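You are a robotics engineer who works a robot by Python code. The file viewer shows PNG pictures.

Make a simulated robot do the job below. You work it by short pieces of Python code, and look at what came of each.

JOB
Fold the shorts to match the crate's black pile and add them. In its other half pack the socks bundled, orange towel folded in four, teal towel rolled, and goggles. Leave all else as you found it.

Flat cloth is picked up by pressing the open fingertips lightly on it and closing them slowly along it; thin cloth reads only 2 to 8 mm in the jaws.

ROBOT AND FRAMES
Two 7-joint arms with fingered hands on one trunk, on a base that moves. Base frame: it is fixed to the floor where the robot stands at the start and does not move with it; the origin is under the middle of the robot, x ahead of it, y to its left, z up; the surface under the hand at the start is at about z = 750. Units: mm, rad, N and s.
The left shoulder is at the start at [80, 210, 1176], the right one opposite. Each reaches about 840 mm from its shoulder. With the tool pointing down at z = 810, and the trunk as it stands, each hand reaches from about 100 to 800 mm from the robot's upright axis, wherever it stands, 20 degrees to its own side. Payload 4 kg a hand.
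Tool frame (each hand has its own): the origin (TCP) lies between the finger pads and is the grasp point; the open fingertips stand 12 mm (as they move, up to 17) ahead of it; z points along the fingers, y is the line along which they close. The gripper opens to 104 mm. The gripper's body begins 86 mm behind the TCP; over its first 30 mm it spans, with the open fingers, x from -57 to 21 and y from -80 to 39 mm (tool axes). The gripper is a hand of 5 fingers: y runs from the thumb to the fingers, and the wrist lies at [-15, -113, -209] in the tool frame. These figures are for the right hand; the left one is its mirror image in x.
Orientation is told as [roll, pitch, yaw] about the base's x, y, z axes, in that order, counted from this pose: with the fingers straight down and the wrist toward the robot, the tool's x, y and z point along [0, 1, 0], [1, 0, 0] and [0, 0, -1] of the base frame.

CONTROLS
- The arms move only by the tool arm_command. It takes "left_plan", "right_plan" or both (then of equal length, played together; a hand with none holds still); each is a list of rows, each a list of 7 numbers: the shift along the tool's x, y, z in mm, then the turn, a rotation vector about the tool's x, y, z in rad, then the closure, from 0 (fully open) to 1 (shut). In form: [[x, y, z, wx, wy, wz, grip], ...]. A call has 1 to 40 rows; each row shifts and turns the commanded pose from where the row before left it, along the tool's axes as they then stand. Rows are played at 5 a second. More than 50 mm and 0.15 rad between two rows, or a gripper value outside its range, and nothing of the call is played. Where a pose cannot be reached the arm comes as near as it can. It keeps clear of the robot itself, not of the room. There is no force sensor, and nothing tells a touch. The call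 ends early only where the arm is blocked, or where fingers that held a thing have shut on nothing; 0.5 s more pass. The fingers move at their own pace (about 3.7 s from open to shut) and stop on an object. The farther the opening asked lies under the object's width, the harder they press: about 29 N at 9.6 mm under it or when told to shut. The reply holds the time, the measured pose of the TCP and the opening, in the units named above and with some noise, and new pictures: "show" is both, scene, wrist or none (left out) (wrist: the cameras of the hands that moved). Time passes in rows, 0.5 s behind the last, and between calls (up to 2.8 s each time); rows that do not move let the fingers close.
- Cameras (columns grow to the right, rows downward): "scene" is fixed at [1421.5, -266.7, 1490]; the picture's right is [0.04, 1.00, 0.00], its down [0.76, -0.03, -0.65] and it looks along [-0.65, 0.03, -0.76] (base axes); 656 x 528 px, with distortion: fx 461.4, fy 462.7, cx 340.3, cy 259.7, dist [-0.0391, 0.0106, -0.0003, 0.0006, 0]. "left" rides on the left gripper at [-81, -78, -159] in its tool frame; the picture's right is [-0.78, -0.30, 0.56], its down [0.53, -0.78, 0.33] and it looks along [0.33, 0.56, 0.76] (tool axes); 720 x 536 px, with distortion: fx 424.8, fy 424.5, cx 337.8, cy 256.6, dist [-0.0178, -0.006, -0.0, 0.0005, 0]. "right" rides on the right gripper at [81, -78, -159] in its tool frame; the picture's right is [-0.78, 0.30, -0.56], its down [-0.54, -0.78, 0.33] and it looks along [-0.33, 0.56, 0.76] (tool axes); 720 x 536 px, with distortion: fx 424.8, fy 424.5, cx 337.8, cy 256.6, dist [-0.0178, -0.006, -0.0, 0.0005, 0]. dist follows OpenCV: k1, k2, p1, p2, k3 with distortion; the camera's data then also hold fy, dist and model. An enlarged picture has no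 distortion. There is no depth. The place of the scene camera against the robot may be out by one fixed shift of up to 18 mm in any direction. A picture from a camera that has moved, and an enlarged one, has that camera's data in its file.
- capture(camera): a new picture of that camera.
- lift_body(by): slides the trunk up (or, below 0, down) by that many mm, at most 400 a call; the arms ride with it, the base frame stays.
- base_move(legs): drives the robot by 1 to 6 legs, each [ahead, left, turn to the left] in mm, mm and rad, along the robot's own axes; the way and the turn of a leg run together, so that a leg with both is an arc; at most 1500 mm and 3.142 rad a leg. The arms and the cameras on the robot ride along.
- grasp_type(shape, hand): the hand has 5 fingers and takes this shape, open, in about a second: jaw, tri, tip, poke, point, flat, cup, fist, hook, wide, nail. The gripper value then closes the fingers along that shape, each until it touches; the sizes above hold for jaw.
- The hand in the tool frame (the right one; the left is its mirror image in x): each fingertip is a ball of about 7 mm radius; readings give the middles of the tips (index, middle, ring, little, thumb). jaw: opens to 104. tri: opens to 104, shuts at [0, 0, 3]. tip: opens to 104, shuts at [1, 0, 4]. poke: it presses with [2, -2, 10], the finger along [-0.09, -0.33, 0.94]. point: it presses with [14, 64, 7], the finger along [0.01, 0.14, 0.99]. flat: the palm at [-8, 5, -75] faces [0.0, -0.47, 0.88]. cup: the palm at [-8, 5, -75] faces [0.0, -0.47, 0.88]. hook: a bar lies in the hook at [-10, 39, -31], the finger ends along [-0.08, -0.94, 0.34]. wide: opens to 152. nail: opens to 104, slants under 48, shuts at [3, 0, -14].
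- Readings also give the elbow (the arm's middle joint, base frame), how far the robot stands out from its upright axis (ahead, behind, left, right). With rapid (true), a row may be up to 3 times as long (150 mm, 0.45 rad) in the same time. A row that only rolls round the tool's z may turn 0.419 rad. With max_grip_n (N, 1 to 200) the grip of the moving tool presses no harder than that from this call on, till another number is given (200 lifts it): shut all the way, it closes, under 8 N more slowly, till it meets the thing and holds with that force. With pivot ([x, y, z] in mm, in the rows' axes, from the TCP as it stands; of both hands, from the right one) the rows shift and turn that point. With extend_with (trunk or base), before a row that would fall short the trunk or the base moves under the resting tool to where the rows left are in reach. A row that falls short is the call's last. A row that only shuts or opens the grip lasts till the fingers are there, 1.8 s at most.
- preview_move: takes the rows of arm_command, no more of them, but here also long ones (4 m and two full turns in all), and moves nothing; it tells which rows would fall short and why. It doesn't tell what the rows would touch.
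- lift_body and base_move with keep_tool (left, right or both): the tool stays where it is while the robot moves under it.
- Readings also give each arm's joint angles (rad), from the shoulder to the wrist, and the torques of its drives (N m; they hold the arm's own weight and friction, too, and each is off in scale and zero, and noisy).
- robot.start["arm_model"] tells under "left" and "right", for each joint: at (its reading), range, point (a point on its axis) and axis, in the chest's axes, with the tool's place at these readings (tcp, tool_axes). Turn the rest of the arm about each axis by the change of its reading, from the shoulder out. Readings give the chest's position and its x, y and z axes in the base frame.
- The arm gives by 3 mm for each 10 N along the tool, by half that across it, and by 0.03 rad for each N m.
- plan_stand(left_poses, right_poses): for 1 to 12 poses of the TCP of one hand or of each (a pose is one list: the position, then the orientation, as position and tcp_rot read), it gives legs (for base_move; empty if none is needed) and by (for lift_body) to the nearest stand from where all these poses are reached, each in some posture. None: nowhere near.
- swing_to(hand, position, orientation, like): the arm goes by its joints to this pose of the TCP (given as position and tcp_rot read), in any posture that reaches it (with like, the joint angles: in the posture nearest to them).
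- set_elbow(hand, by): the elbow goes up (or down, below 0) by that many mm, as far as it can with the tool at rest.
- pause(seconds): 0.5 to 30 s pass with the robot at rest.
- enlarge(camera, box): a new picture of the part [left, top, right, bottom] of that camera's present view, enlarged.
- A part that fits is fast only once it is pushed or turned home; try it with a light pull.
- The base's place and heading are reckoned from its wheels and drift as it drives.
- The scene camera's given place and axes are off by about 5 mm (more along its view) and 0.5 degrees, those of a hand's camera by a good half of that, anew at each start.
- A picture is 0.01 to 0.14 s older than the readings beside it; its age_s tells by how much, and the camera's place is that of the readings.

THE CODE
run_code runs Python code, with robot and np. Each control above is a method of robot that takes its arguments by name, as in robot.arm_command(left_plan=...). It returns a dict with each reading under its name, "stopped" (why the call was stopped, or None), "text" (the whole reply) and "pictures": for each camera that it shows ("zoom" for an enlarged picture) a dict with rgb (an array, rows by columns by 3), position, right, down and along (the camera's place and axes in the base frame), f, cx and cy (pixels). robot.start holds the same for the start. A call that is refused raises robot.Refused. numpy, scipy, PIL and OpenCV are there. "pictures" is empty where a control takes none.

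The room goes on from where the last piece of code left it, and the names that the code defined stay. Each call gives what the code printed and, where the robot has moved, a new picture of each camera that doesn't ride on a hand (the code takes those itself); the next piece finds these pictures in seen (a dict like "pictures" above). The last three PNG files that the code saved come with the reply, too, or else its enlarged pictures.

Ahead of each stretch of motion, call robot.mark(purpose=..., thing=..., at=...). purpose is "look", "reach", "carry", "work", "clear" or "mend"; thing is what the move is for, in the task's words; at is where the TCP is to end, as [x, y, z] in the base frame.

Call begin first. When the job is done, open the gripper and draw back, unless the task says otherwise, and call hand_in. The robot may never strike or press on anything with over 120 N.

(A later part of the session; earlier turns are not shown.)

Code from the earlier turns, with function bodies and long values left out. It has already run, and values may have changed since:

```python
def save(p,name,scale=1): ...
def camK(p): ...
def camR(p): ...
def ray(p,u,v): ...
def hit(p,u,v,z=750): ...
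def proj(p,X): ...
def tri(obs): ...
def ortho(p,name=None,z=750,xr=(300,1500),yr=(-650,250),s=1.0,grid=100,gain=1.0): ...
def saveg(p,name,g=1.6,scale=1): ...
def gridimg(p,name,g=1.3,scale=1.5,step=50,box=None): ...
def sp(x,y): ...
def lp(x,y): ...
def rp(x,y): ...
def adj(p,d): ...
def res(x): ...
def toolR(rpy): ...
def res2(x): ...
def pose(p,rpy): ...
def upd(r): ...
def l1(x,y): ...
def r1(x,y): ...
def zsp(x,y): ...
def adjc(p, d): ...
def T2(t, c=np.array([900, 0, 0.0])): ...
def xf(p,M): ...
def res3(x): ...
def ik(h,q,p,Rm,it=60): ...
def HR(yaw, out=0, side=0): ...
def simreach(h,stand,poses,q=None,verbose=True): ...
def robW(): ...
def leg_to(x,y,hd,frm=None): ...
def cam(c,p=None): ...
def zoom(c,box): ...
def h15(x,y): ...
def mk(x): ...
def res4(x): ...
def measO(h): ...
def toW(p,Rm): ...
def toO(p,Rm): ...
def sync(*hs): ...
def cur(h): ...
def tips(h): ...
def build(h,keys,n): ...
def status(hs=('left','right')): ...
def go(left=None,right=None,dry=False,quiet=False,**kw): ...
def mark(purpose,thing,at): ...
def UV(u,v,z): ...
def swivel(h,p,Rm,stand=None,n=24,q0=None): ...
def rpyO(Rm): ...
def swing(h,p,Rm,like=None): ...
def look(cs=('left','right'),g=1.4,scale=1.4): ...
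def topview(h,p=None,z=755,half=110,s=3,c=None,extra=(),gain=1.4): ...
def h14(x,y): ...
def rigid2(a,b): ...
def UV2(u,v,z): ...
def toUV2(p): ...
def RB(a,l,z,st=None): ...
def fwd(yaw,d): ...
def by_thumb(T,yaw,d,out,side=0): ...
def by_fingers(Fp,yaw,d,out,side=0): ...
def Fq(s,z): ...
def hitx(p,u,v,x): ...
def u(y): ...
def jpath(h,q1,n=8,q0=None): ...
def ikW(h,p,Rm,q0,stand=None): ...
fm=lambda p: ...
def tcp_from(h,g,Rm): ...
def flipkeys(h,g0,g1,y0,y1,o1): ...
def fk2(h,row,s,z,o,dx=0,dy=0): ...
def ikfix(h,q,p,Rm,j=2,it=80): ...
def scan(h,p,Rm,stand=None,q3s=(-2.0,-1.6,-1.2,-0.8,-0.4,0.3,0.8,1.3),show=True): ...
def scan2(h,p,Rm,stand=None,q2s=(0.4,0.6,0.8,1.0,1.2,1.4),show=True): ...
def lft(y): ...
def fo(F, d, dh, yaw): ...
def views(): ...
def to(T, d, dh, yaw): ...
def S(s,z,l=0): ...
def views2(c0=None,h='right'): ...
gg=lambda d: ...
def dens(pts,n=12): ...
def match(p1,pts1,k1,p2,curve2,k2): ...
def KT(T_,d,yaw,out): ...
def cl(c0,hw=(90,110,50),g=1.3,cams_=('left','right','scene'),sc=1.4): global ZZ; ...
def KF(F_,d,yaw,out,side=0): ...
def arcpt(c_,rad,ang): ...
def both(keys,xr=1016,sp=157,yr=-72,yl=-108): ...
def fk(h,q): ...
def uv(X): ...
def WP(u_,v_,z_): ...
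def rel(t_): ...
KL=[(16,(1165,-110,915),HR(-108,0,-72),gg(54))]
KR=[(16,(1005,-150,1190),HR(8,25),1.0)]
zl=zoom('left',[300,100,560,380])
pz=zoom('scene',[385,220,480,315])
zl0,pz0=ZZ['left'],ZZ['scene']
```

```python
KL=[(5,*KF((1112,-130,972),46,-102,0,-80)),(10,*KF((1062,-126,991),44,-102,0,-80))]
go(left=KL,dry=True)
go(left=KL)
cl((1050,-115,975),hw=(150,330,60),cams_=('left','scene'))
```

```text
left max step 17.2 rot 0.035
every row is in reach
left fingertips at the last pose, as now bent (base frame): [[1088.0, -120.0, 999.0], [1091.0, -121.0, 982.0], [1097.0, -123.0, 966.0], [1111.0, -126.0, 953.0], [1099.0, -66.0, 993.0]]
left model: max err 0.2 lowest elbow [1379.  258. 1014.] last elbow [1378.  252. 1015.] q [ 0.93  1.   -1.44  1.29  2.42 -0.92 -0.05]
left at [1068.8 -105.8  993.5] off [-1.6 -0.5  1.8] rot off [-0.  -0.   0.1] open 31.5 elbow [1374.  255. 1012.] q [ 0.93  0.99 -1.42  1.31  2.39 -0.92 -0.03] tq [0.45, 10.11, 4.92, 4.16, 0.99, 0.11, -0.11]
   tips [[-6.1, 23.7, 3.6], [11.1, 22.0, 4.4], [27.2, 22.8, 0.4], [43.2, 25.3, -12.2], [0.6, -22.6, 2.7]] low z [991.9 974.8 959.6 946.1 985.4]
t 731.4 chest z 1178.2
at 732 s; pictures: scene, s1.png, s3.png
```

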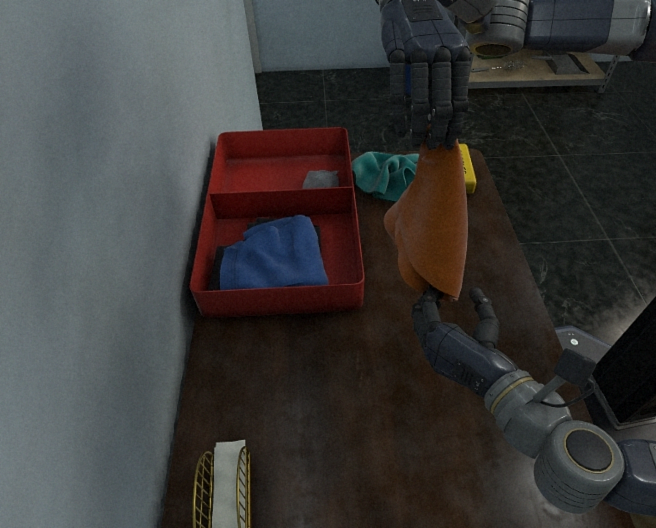

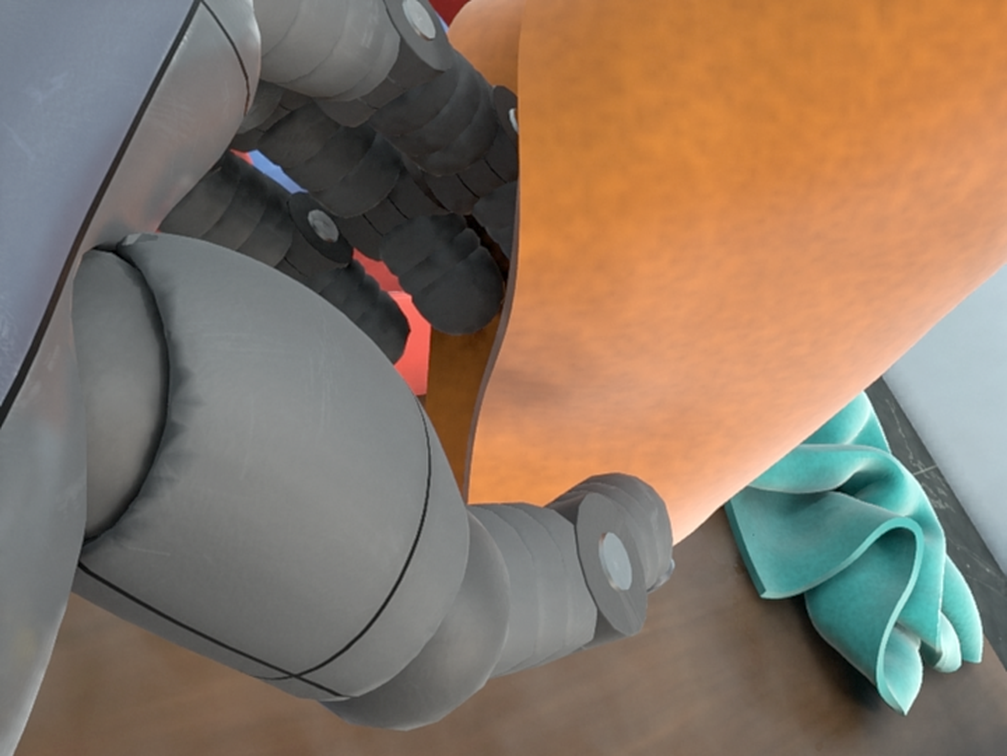

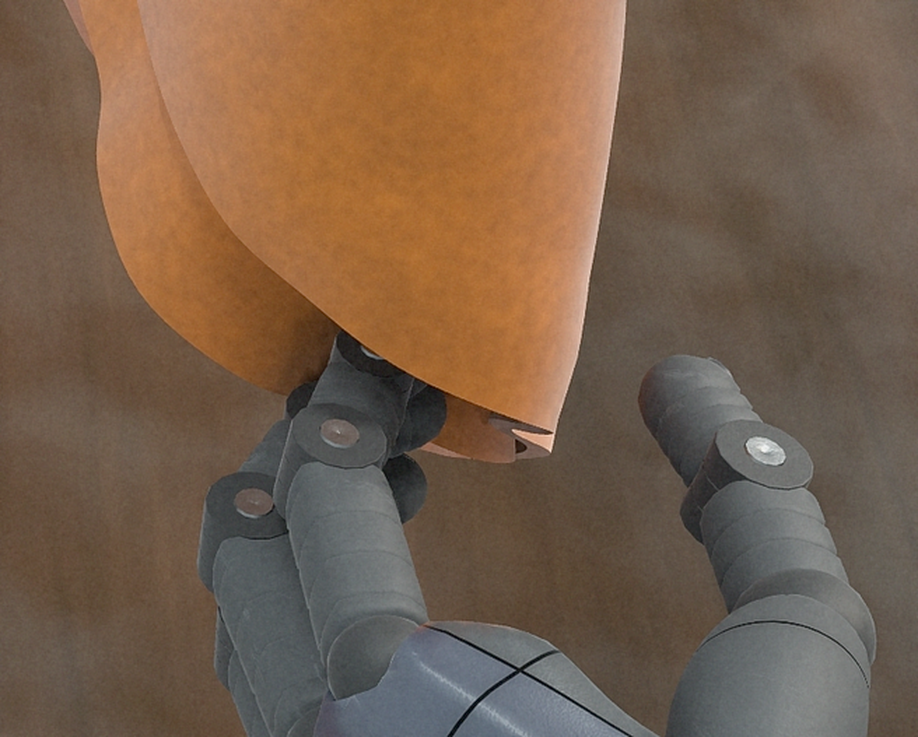

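```python
KL=[(3,*KF((1046,-117,987),42,-102,0,-82)),(10,*KF((1006,-104,948),36,-102,0,-84))]
go(left=KL)
cl((1010,-100,945),hw=(150,330,60),cams_=('left','scene'))
```

```text
left at [1012.5  -87.4  950.3] off [-1.2 -0.2  1.9] rot off [ 0.2  0.4 -0. ] open 22.2 elbow [1342.  265.  971.] q [ 0.9   0.82 -1.47  1.33  2.36 -0.83 -0.11] tq [0.55, 8.55, 4.8, 4.85, 0.88, -0.15, -0.1]
   tips [[-6.2, 17.9, 3.1], [11.2, 17.6, 4.2], [28.6, 19.0, 0.8], [43.0, 19.9, -12.6], [-0.8, -19.1, 3.3]] low z [949.1 931.7 914.7 901.7 943.8]
t 735.8 chest z 1177.9
at 736 s; pictures: scene, s1.png, s3.png
```

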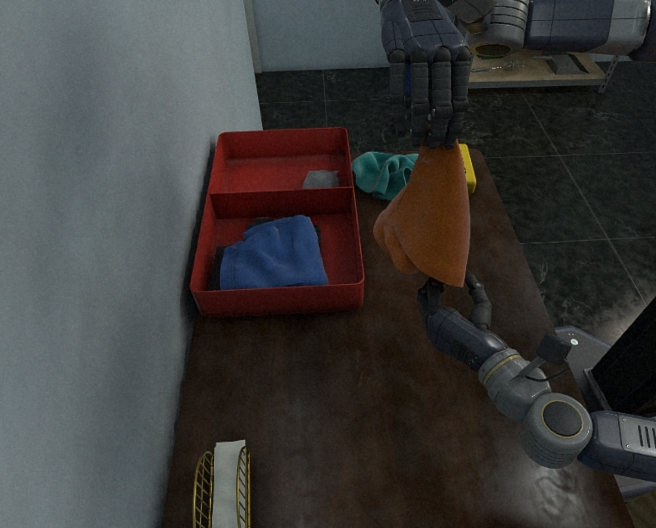

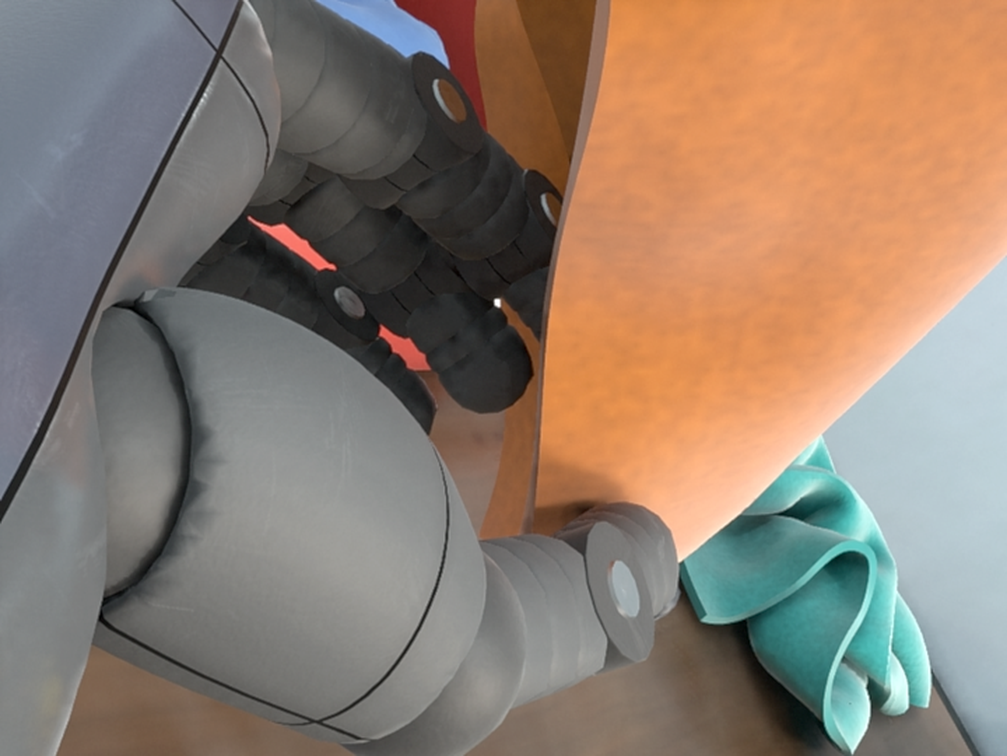

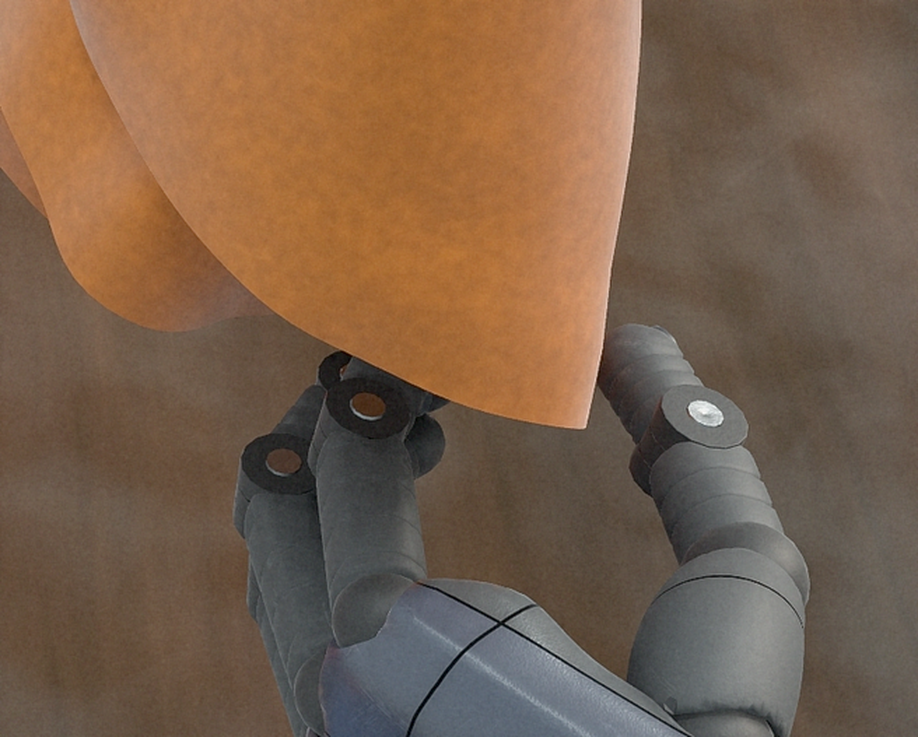

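```python
zl,pz=ZZ['left'],ZZ['scene']
E1=match(zl,[(600,20),(575,150),(548,290),(540,400),(533,510)],1.4,pz,[(590,428),(520,420),(440,400),(340,350),(250,290),(150,170)],1.4)
print(np.round(tips('left')))
for yy in (-80,-90,-100): print(yy,[np.round(zl['position']+ (lambda d_: d_*(yy-zl['position'][1])/d_[1])(hit(zl,a_/1.4,b_/1.4,900)-zl['position'])) for a_,b_ in [(575,150),(545,330),(533,510),(680,558),(820,435)]])
```

```text
(600, 20) [1069.6 -102.1 1007. ] 0.11 [584. 427.]
(575, 150) [1060.4  -97.6  994.5] 0.04 [584. 427.]
(548, 290) [1048.6  -91.9  978.3] 0.04 [584. 427.]
(540, 400) [1038.4  -85.6  964.9] 0.41 [590. 428.]
(533, 510) [1025.4  -79.   948.4] 1.28 [590. 428.]
[[1005. -104.  956.]
 [1006. -104.  939.]
 [1010. -106.  922.]
 [1025. -110.  909.]
 [1013.  -68.  951.]]
-80 [array([1097.,  -80., 1011.]), array([1071.,  -80.,  988.]), array([1017.,  -80.,  945.]), array([915., -80., 906.]), array([950., -80., 960.])]
-90 [array([1076.,  -90., 1002.]), array([1044.,  -90.,  973.]), array([977., -90., 919.]), array([848., -90., 871.]), array([892., -90., 938.])]
-100 [array([1055., -100.,  992.]), array([1017., -100.,  958.]), array([ 936., -100.,  893.]), array([ 782., -100.,  836.]), array([ 835., -100.,  916.])]
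at 736 s; pictures: none, as the robot has not moved
```

```python
Rq=HR(-102,0,-84)
KL=[(2,(1010,-85,950),Rq,gg(46)),(6,(992,-86,951),Rq,gg(46))]
go(left=KL,quiet=True)
cl((995,-90,945),hw=(150,330,60),cams_=('left','scene'))
```

```text
at 738 s; pictures: scene, s1.png, s3.png
```

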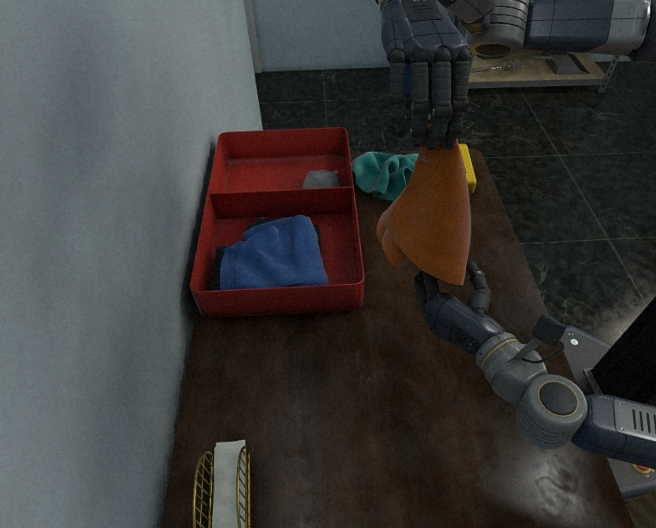

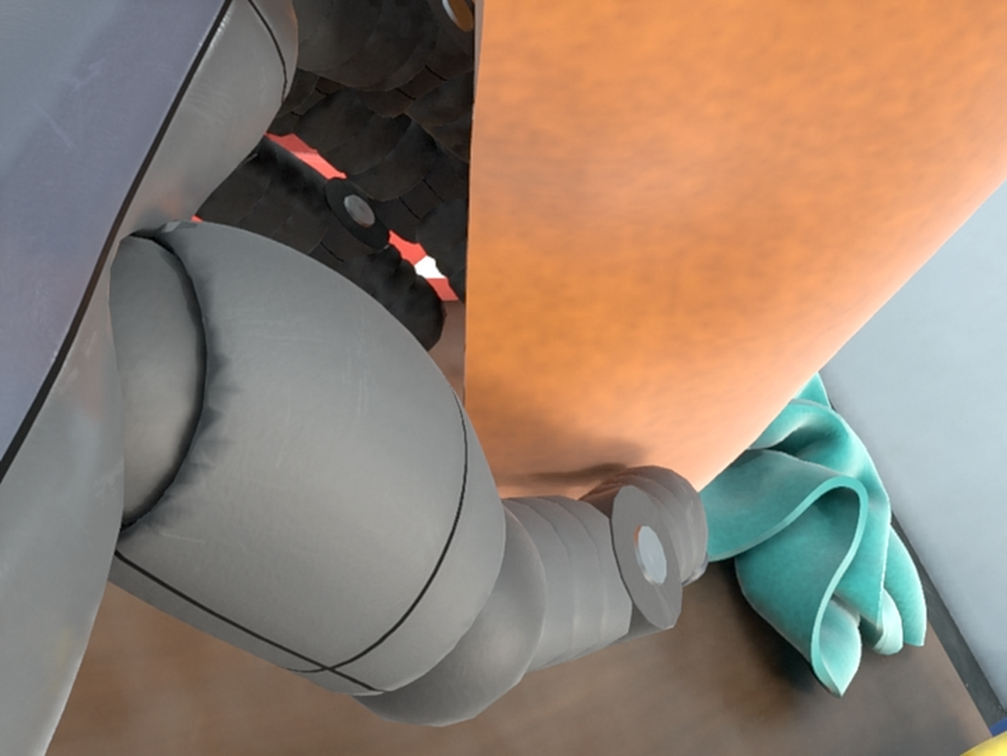

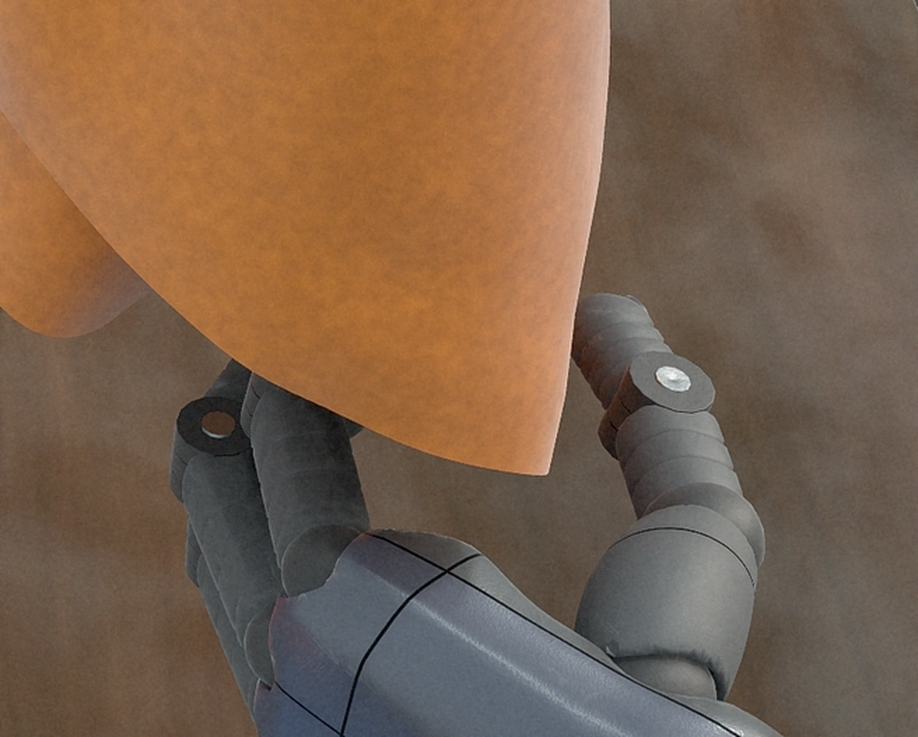

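```python
KL=[(5,(994,-85,951),Rq,gg(18)),(6,(994,-85,951),Rq,1.0),(7,(994,-85,951),Rq,1.0),(8,(994,-85,951),Rq,1.0)]
go(left=KL,max_grip_n=14)
cl((995,-90,945),hw=(150,330,60),cams_=('left','scene'))
```

```text
left at [993.  -85.2 952.9] off [-1.  -0.2  1.9] rot off [ 0.2  0.4 -0. ] open 9.3 elbow [1338.  262.  968.] q [ 0.88  0.8  -1.47  1.37  2.33 -0.78 -0.08] tq [0.46, 7.95, 4.7, 5.14, 0.81, -0.02, -0.06]
   tips [[-4.5, 11.1, 3.5], [11.3, 10.0, 3.6], [28.2, 6.7, -0.3], [42.6, 9.6, -11.7], [-1.7, -5.1, -0.4]] low z [950.  934.3 917.9 904.6 947.6]
t 740.5 chest z 1177.9
at 741 s; pictures: scene, s1.png, s3.png
```

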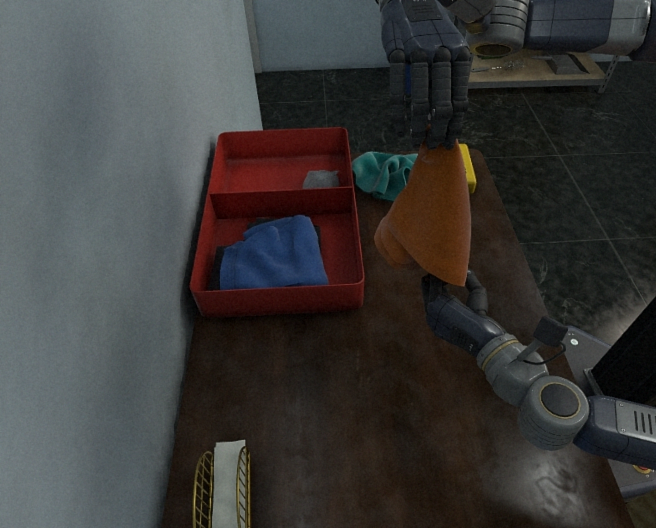

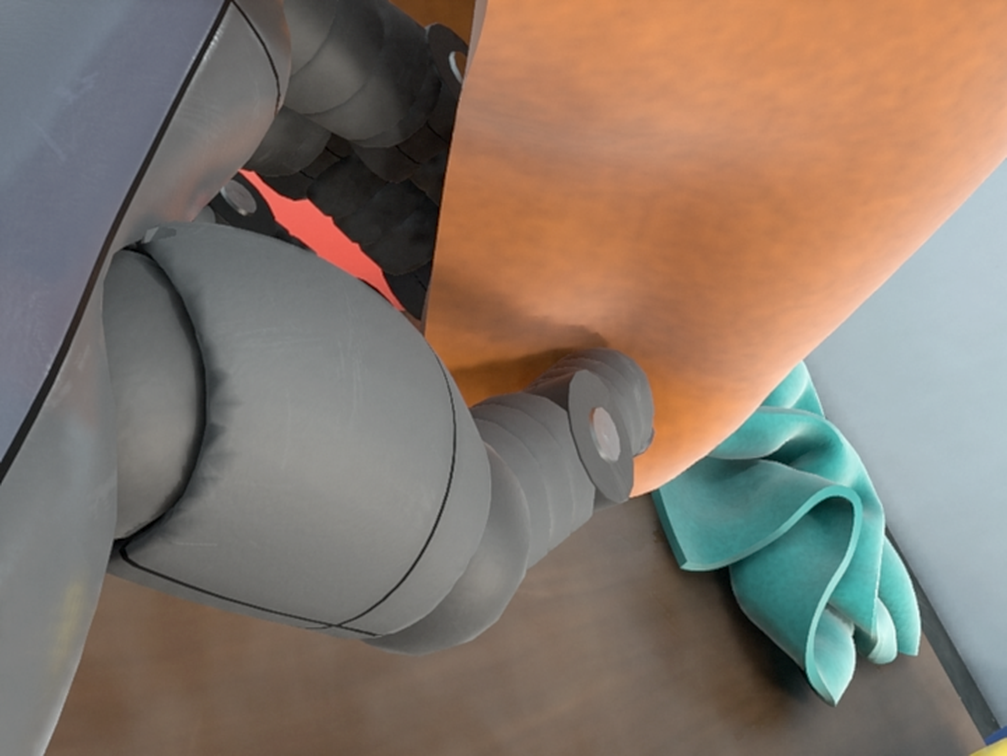

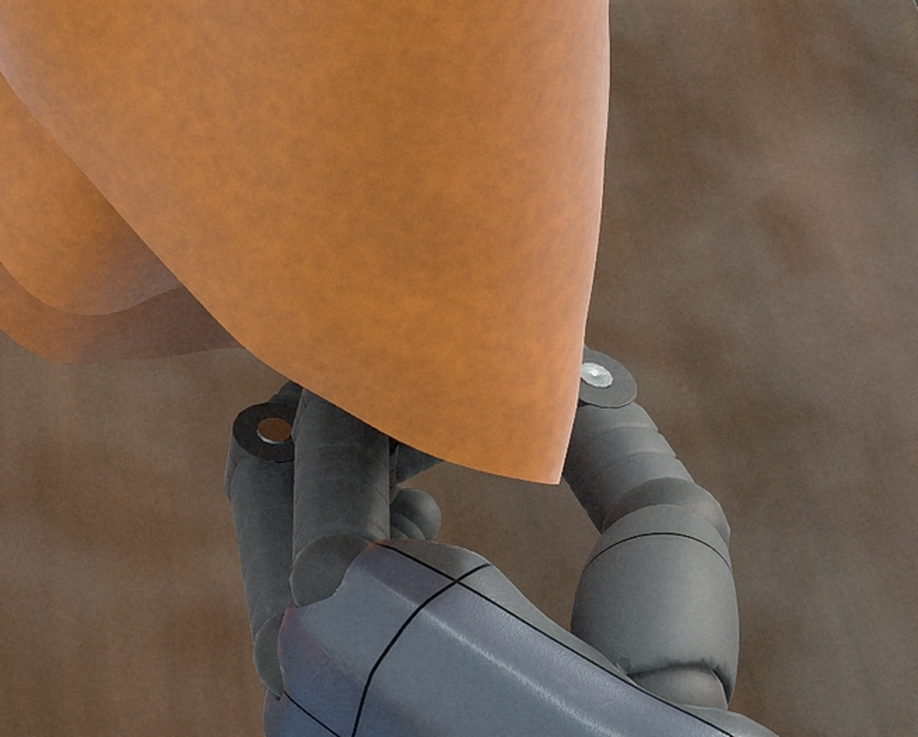

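```python
KL=[(6,(1090,-110,985),HR(-106,5,-65),1.0),(12,(1160,-140,1060),HR(-112,15,-38),1.0),(18,(1165,-165,1115),HR(-115,22,-15),1.0)]
KR=[(6,(985,-160,1165),HR(-5,25),1.0),(12,(975,-170,1095),HR(-28,25),1.0),(18,(985,-175,1010),HR(-48,25),1.0)]
for a_,b_ in zip(KL,KR): print(np.linalg.norm(np.array(a_[1])-b_[1]))
go(left=KL,right=KR,dry=True)
go(left=KL,right=KR)
cl((1075,-170,960),hw=(330,330,140))
```

```text
214.3011899173684
190.6567596493762
208.62646045025065
left max step 20.6 rot 0.081
right max step 15.5 rot 0.067
every row is in reach
left fingertips at the last pose, as now bent (base frame): [[1186.0, -160.0, 1118.0], [1201.0, -163.0, 1114.0], [1218.0, -166.0, 1111.0], [1234.0, -170.0, 1119.0], [1195.0, -146.0, 1115.0]]
right fingertips at the last pose, as now bent (base frame): [[1028.0, -170.0, 1011.0], [1014.0, -180.0, 1010.0], [999.0, -187.0, 1012.0], [985.0, -196.0, 1024.0], [1015.0, -160.0, 1007.0]]
left model: max err 0.0 lowest elbow [1350.  259.  979.] last elbow [1424.  243. 1201.] q [ 0.98  1.66 -1.39  1.49  1.9  -0.74  0.02]
right model: max err 0.3 lowest elbow [ 584.   73. 1060.] last elbow [ 584.   73. 1060.] q [ 0.62  1.18 -1.31  1.69  0.78 -0.85  0.46]
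left at [1165.  -164.7 1116.7] off [-0.   0.3  1.7] rot off [0.1 0.5 0.3] open 8.9 elbow [1424.  248. 1207.] q [ 0.99  1.68 -1.4   1.5   1.92 -0.72  0.02] tq [0.29, 10.34, 6.09, -0.38, 0.16, 1.23, -0.01]
   tips [[-4.5, 11.1, 3.5], [10.9, 9.0, 2.4], [28.0, 6.3, -0.4], [41.9, 8.0, -11.4], [-1.7, -5.1, -0.4]] low z [1111.8 1107.9 1104.9 1111.6 1108.7]
right at [ 984.9 -174.1 1010.1] off [-0.1  0.9  0.1] rot off [-0.  -0.3  0.1] open 4.2 elbow [ 580.   74. 1063.] q [ 0.63  1.19 -1.32  1.7   0.77 -0.84  0.49] tq [0.11, 10.04, 7.35, 2.82, -0.33, 1.67, 0.04]
   tips [[6.6, 12.1, 4.5], [-11.5, 10.5, 3.5], [-27.3, 4.0, -0.1], [-43.2, 6.4, -11.9], [1.5, -5.5, 1.7]] low z [1004.2 1004.4 1004.8 1016.4  999.2]
t 745.5 chest z 1178.0
at 747 s; pictures: scene, s1.png, s2.png, s3.png
```

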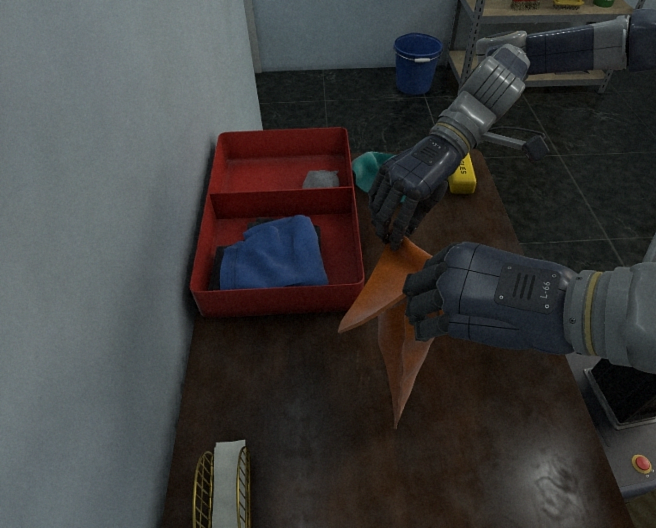

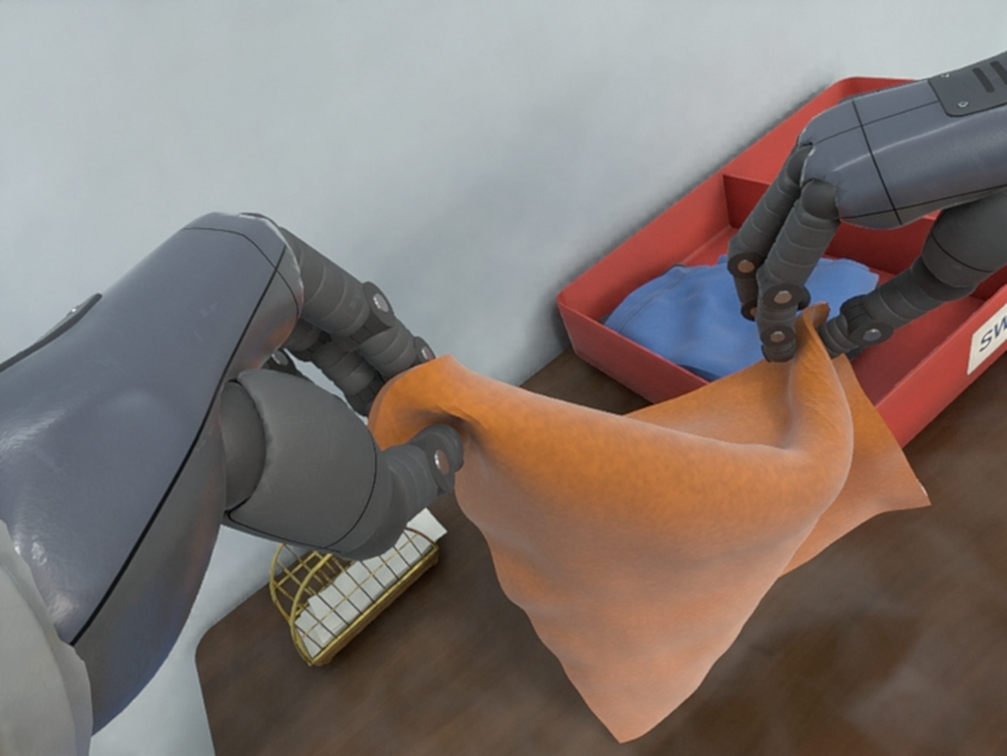

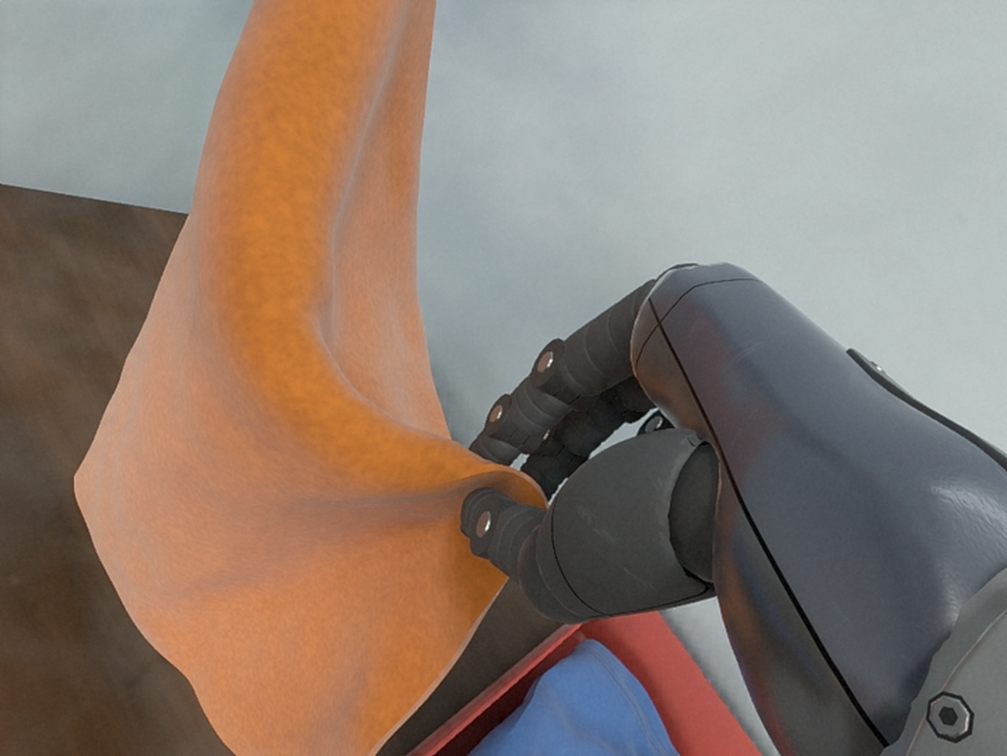

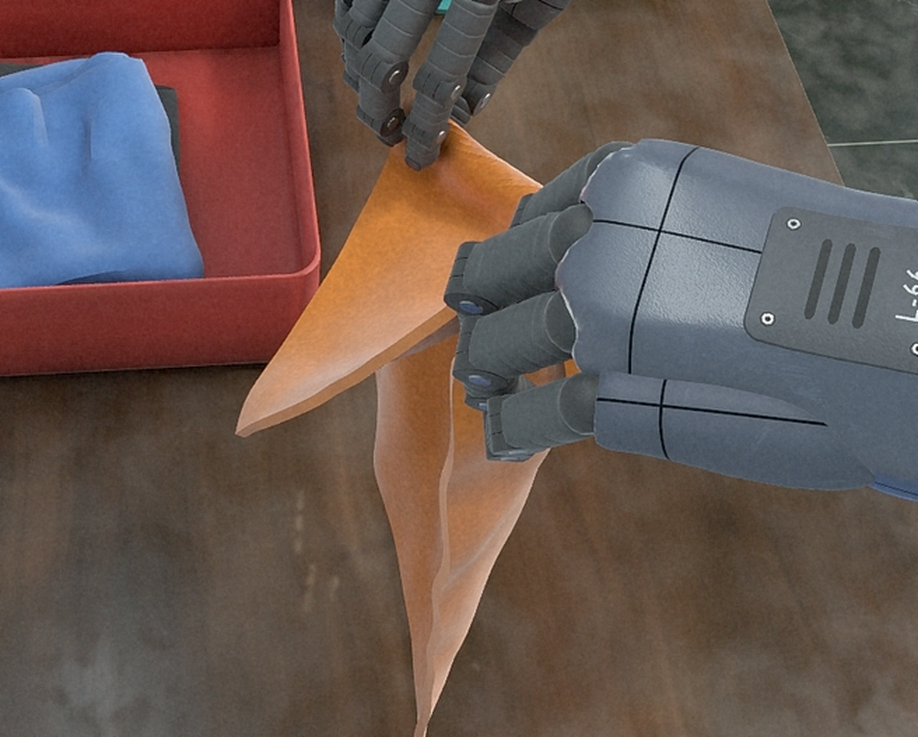

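```python
status()
ps=cam('scene'); pl=cam('left'); pr=cam('right')
saveg(ps,'s.png',1.0,1.5); saveg(pl,'l.png',0.8,1.2); saveg(pr,'r.png',0.8,1.2)
import inspect
```

```text
left at [1165.  -164.7 1116.7] off [-0.   0.3  1.7] rot off [0.1 0.5 0.3] open 8.9 elbow [1424.  248. 1207.] q [ 0.99  1.68 -1.4   1.5   1.92 -0.72  0.02] tq [0.29, 10.34, 6.09, -0.38, 0.16, 1.23, -0.01]
   tips [[-4.5, 11.1, 3.5], [10.9, 9.0, 2.4], [28.0, 6.3, -0.4], [41.9, 8.0, -11.4], [-1.7, -5.1, -0.4]] low z [1111.8 1107.9 1104.9 1111.6 1108.7]
right at [ 984.9 -174.1 1010.1] off [-0.1  0.9  0.1] rot off [-0.  -0.3  0.1] open 4.2 elbow [ 580.   74. 1063.] q [ 0.63  1.19 -1.32  1.7   0.77 -0.84  0.49] tq [0.11, 10.04, 7.35, 2.82, -0.33, 1.67, 0.04]
   tips [[6.6, 12.1, 4.5], [-11.5, 10.5, 3.5], [-27.3, 4.0, -0.1], [-43.2, 6.4, -11.9], [1.5, -5.5, 1.7]] low z [1004.2 1004.4 1004.8 1016.4  999.2]
t 745.5 chest z 1178.0
at 749 s; pictures: s.png, l.png, r.png
```

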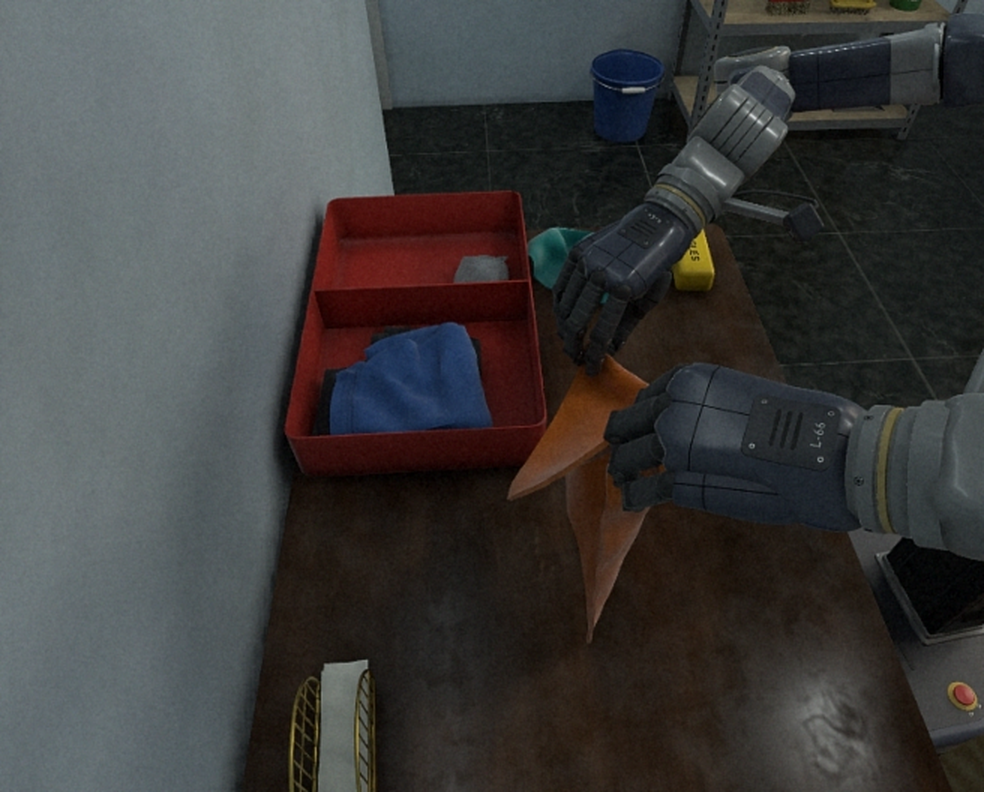

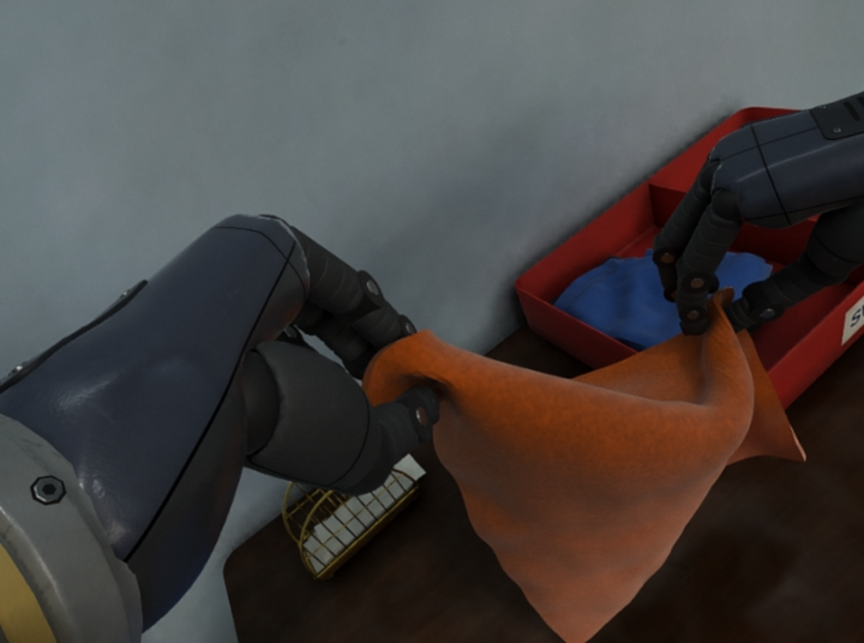

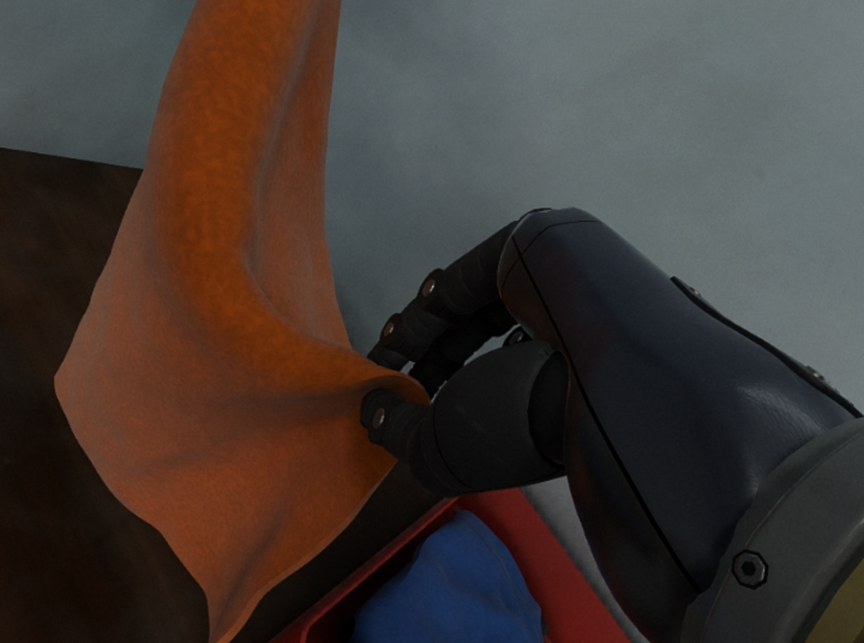

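```python
pL,RL,=cur('left'); pR,RR=cur('right')
KL=[(6,(1150,-170,1205),HR(-100,25,-15),1.0)]
KR=[(6,(935,-165,1035),HR(-35,35),0.45)]
go(left=KL,right=KR,dry=True)
```

```text
left max step 15.2 rot 0.047
right max step 9.5 rot 0.048
every row is in reach
left fingertips at the last pose, as now bent (base frame): [[1174.0, -167.0, 1209.0], [1190.0, -167.0, 1204.0], [1207.0, -165.0, 1201.0], [1224.0, -165.0, 1209.0], [1179.0, -152.0, 1205.0]]
right fingertips at the last pose, as now bent (base frame): [[979.0, -158.0, 1038.0], [968.0, -172.0, 1037.0], [953.0, -181.0, 1037.0], [940.0, -192.0, 1048.0], [963.0, -153.0, 1031.0]]
left model: max err 0.0 lowest elbow [1423.  246. 1223.] last elbow [1397.  261. 1315.] q [ 0.99  2.05 -1.45  1.58  1.73 -0.61  0.66]
right model: max err 0.1 lowest elbow [ 570.   81. 1064.] last elbow [ 521.  123. 1067.] q [ 0.91  1.2  -1.38  1.71  1.42 -0.55 -0.21]
at 749 s; pictures: scene
```

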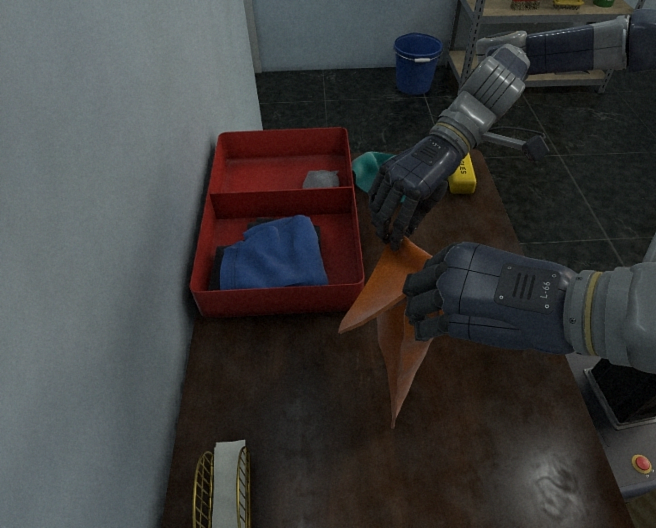

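```python
mark('clear','orange towel',(935,-165,1035))
go(right=[(1,None,None,0.72)],max_grip_n=200,quiet=True)
mark('carry','orange towel',(1150,-170,1205))
go(left=KL,right=KR)
ps=cam('scene'); pl=cam('left'); pr=cam('right')
saveg(ps,'s.png',1.0,1.5); saveg(pl,'l.png',1.2,1.2); saveg(pr,'r.png',1.2,1.2)
```

```text
left at [1149.9 -169.5 1206.1] off [-0.1  0.5  1.1] rot off [-0.1  0.   0.3] open 5.6 elbow [1412.  226. 1224.] q [ 0.91  1.75 -1.15  1.59  1.42 -0.93  0.67] tq [0.29, 10.4, 5.93, -1.16, -0.49, 1.32, -0.1]
   tips [[-6.4, 10.8, 4.2], [11.2, 8.3, 2.5], [28.0, 4.4, 0.0], [41.4, 7.2, -12.6], [-2.5, -3.9, 0.9]] low z [1201.5 1197.4 1193.6 1202.3 1197.4]
right at [ 934.9 -164.  1034.6] off [-0.1  1.  -0.4] rot off [-0.1 -0.3 -0. ] open 55.4 elbow [ 518.  125. 1066.] q [ 0.92  1.2  -1.38  1.72  1.41 -0.55 -0.19] tq [0.33, 9.87, 7.76, 2.78, 0.09, 1.88, 0.02]
   tips [[5.7, 35.4, 3.6], [-11.1, 35.0, 4.3], [-27.8, 35.5, 0.0], [-42.6, 39.0, -11.6], [-0.9, -35.8, 4.2]] low z [1045.1 1044.3 1048.1 1059.5 1003.5]
t 753.3 chest z 1177.3
at 754 s; pictures: scene, s.png, l.png, r.png
```

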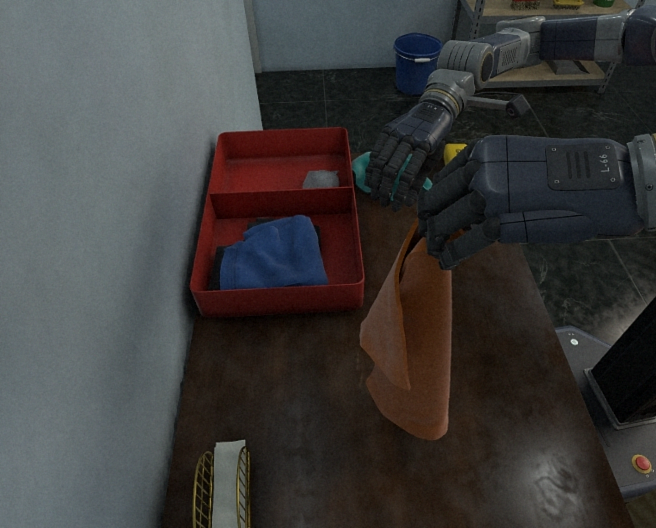

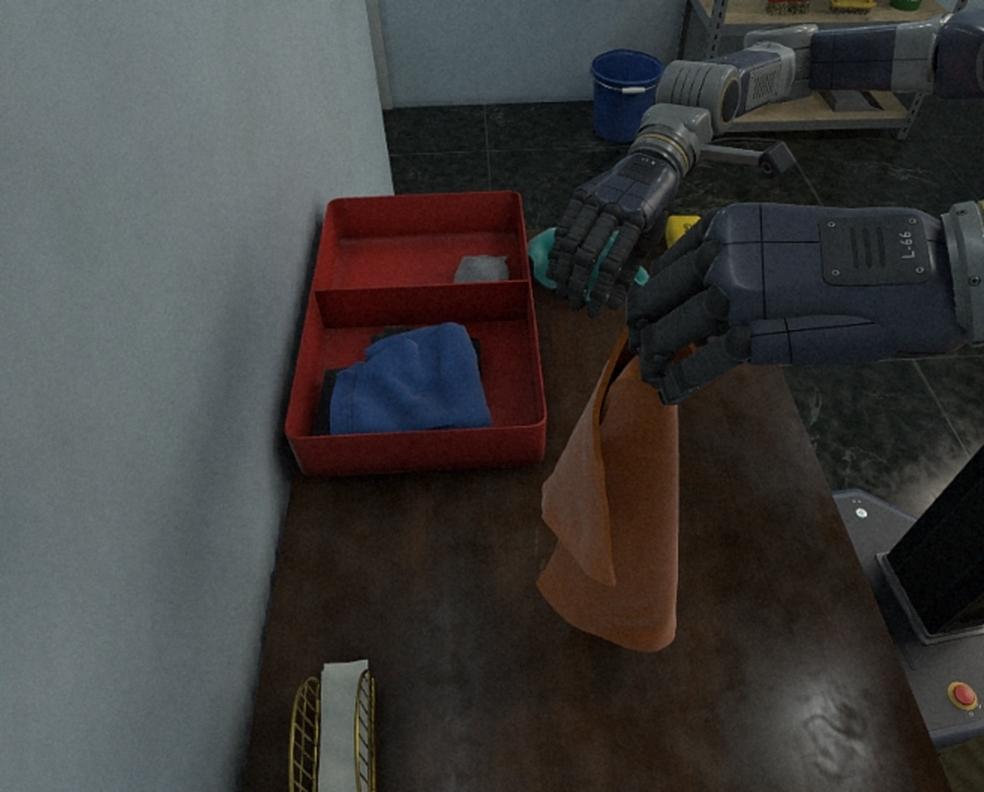

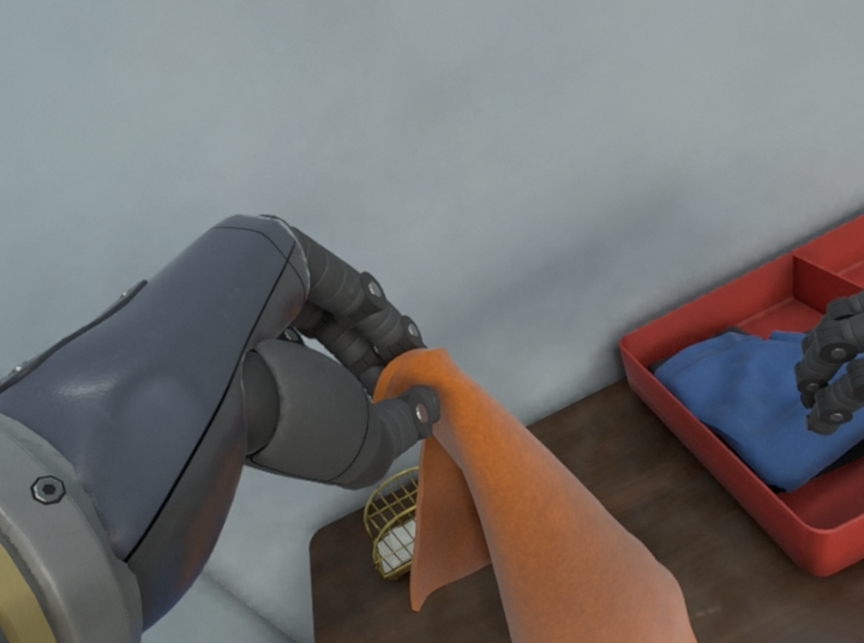

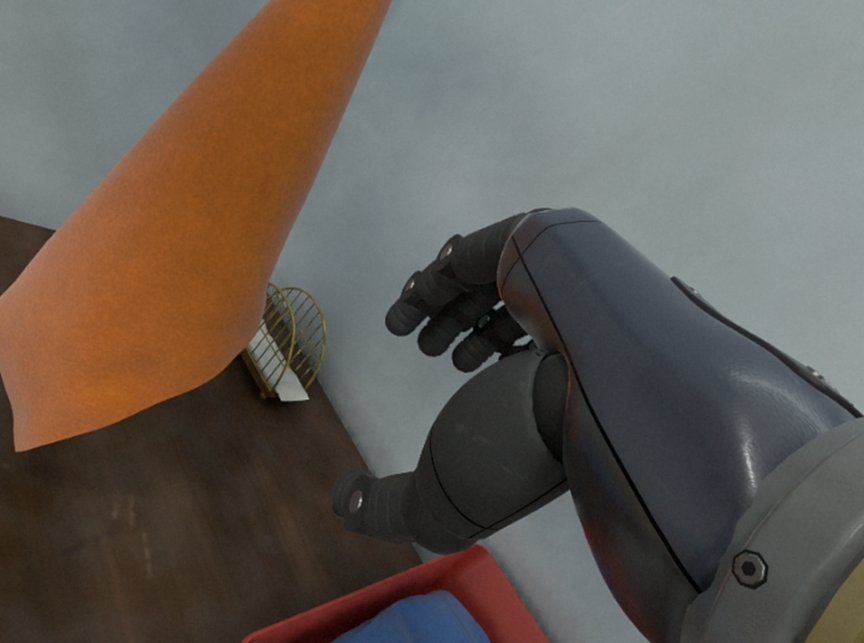

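```python
print('C?',tri([(ps,612/1.5,585/1.5),(pl,415/1.2,610/1.2)]))
print('B?',tri([(ps,538/1.5,585/1.5),(pr,16/1.2,451/1.2)]))
zs=zoom('scene',[330,200,490,450]); saveg(zs,'s1.png',1.4,1.5)
zl=zoom('left',[280,270,600,536]); saveg(zl,'s2.png',1.3,1.4)
print(zs['rgb'].shape,zl['rgb'].shape)
```

```text
C? (array([1218.3895991 , -193.88464226, 1032.21203169]), [np.float64(2.3323724954752634), np.float64(2.332372495475237)])
B? (array([1108.25800309, -189.20298048,  761.60292867]), [np.float64(44.15917543445515), np.float64(44.159175434455044)])
(527, 656, 3) (540, 720, 3)
at 757 s; pictures: s1.png, s2.png
```

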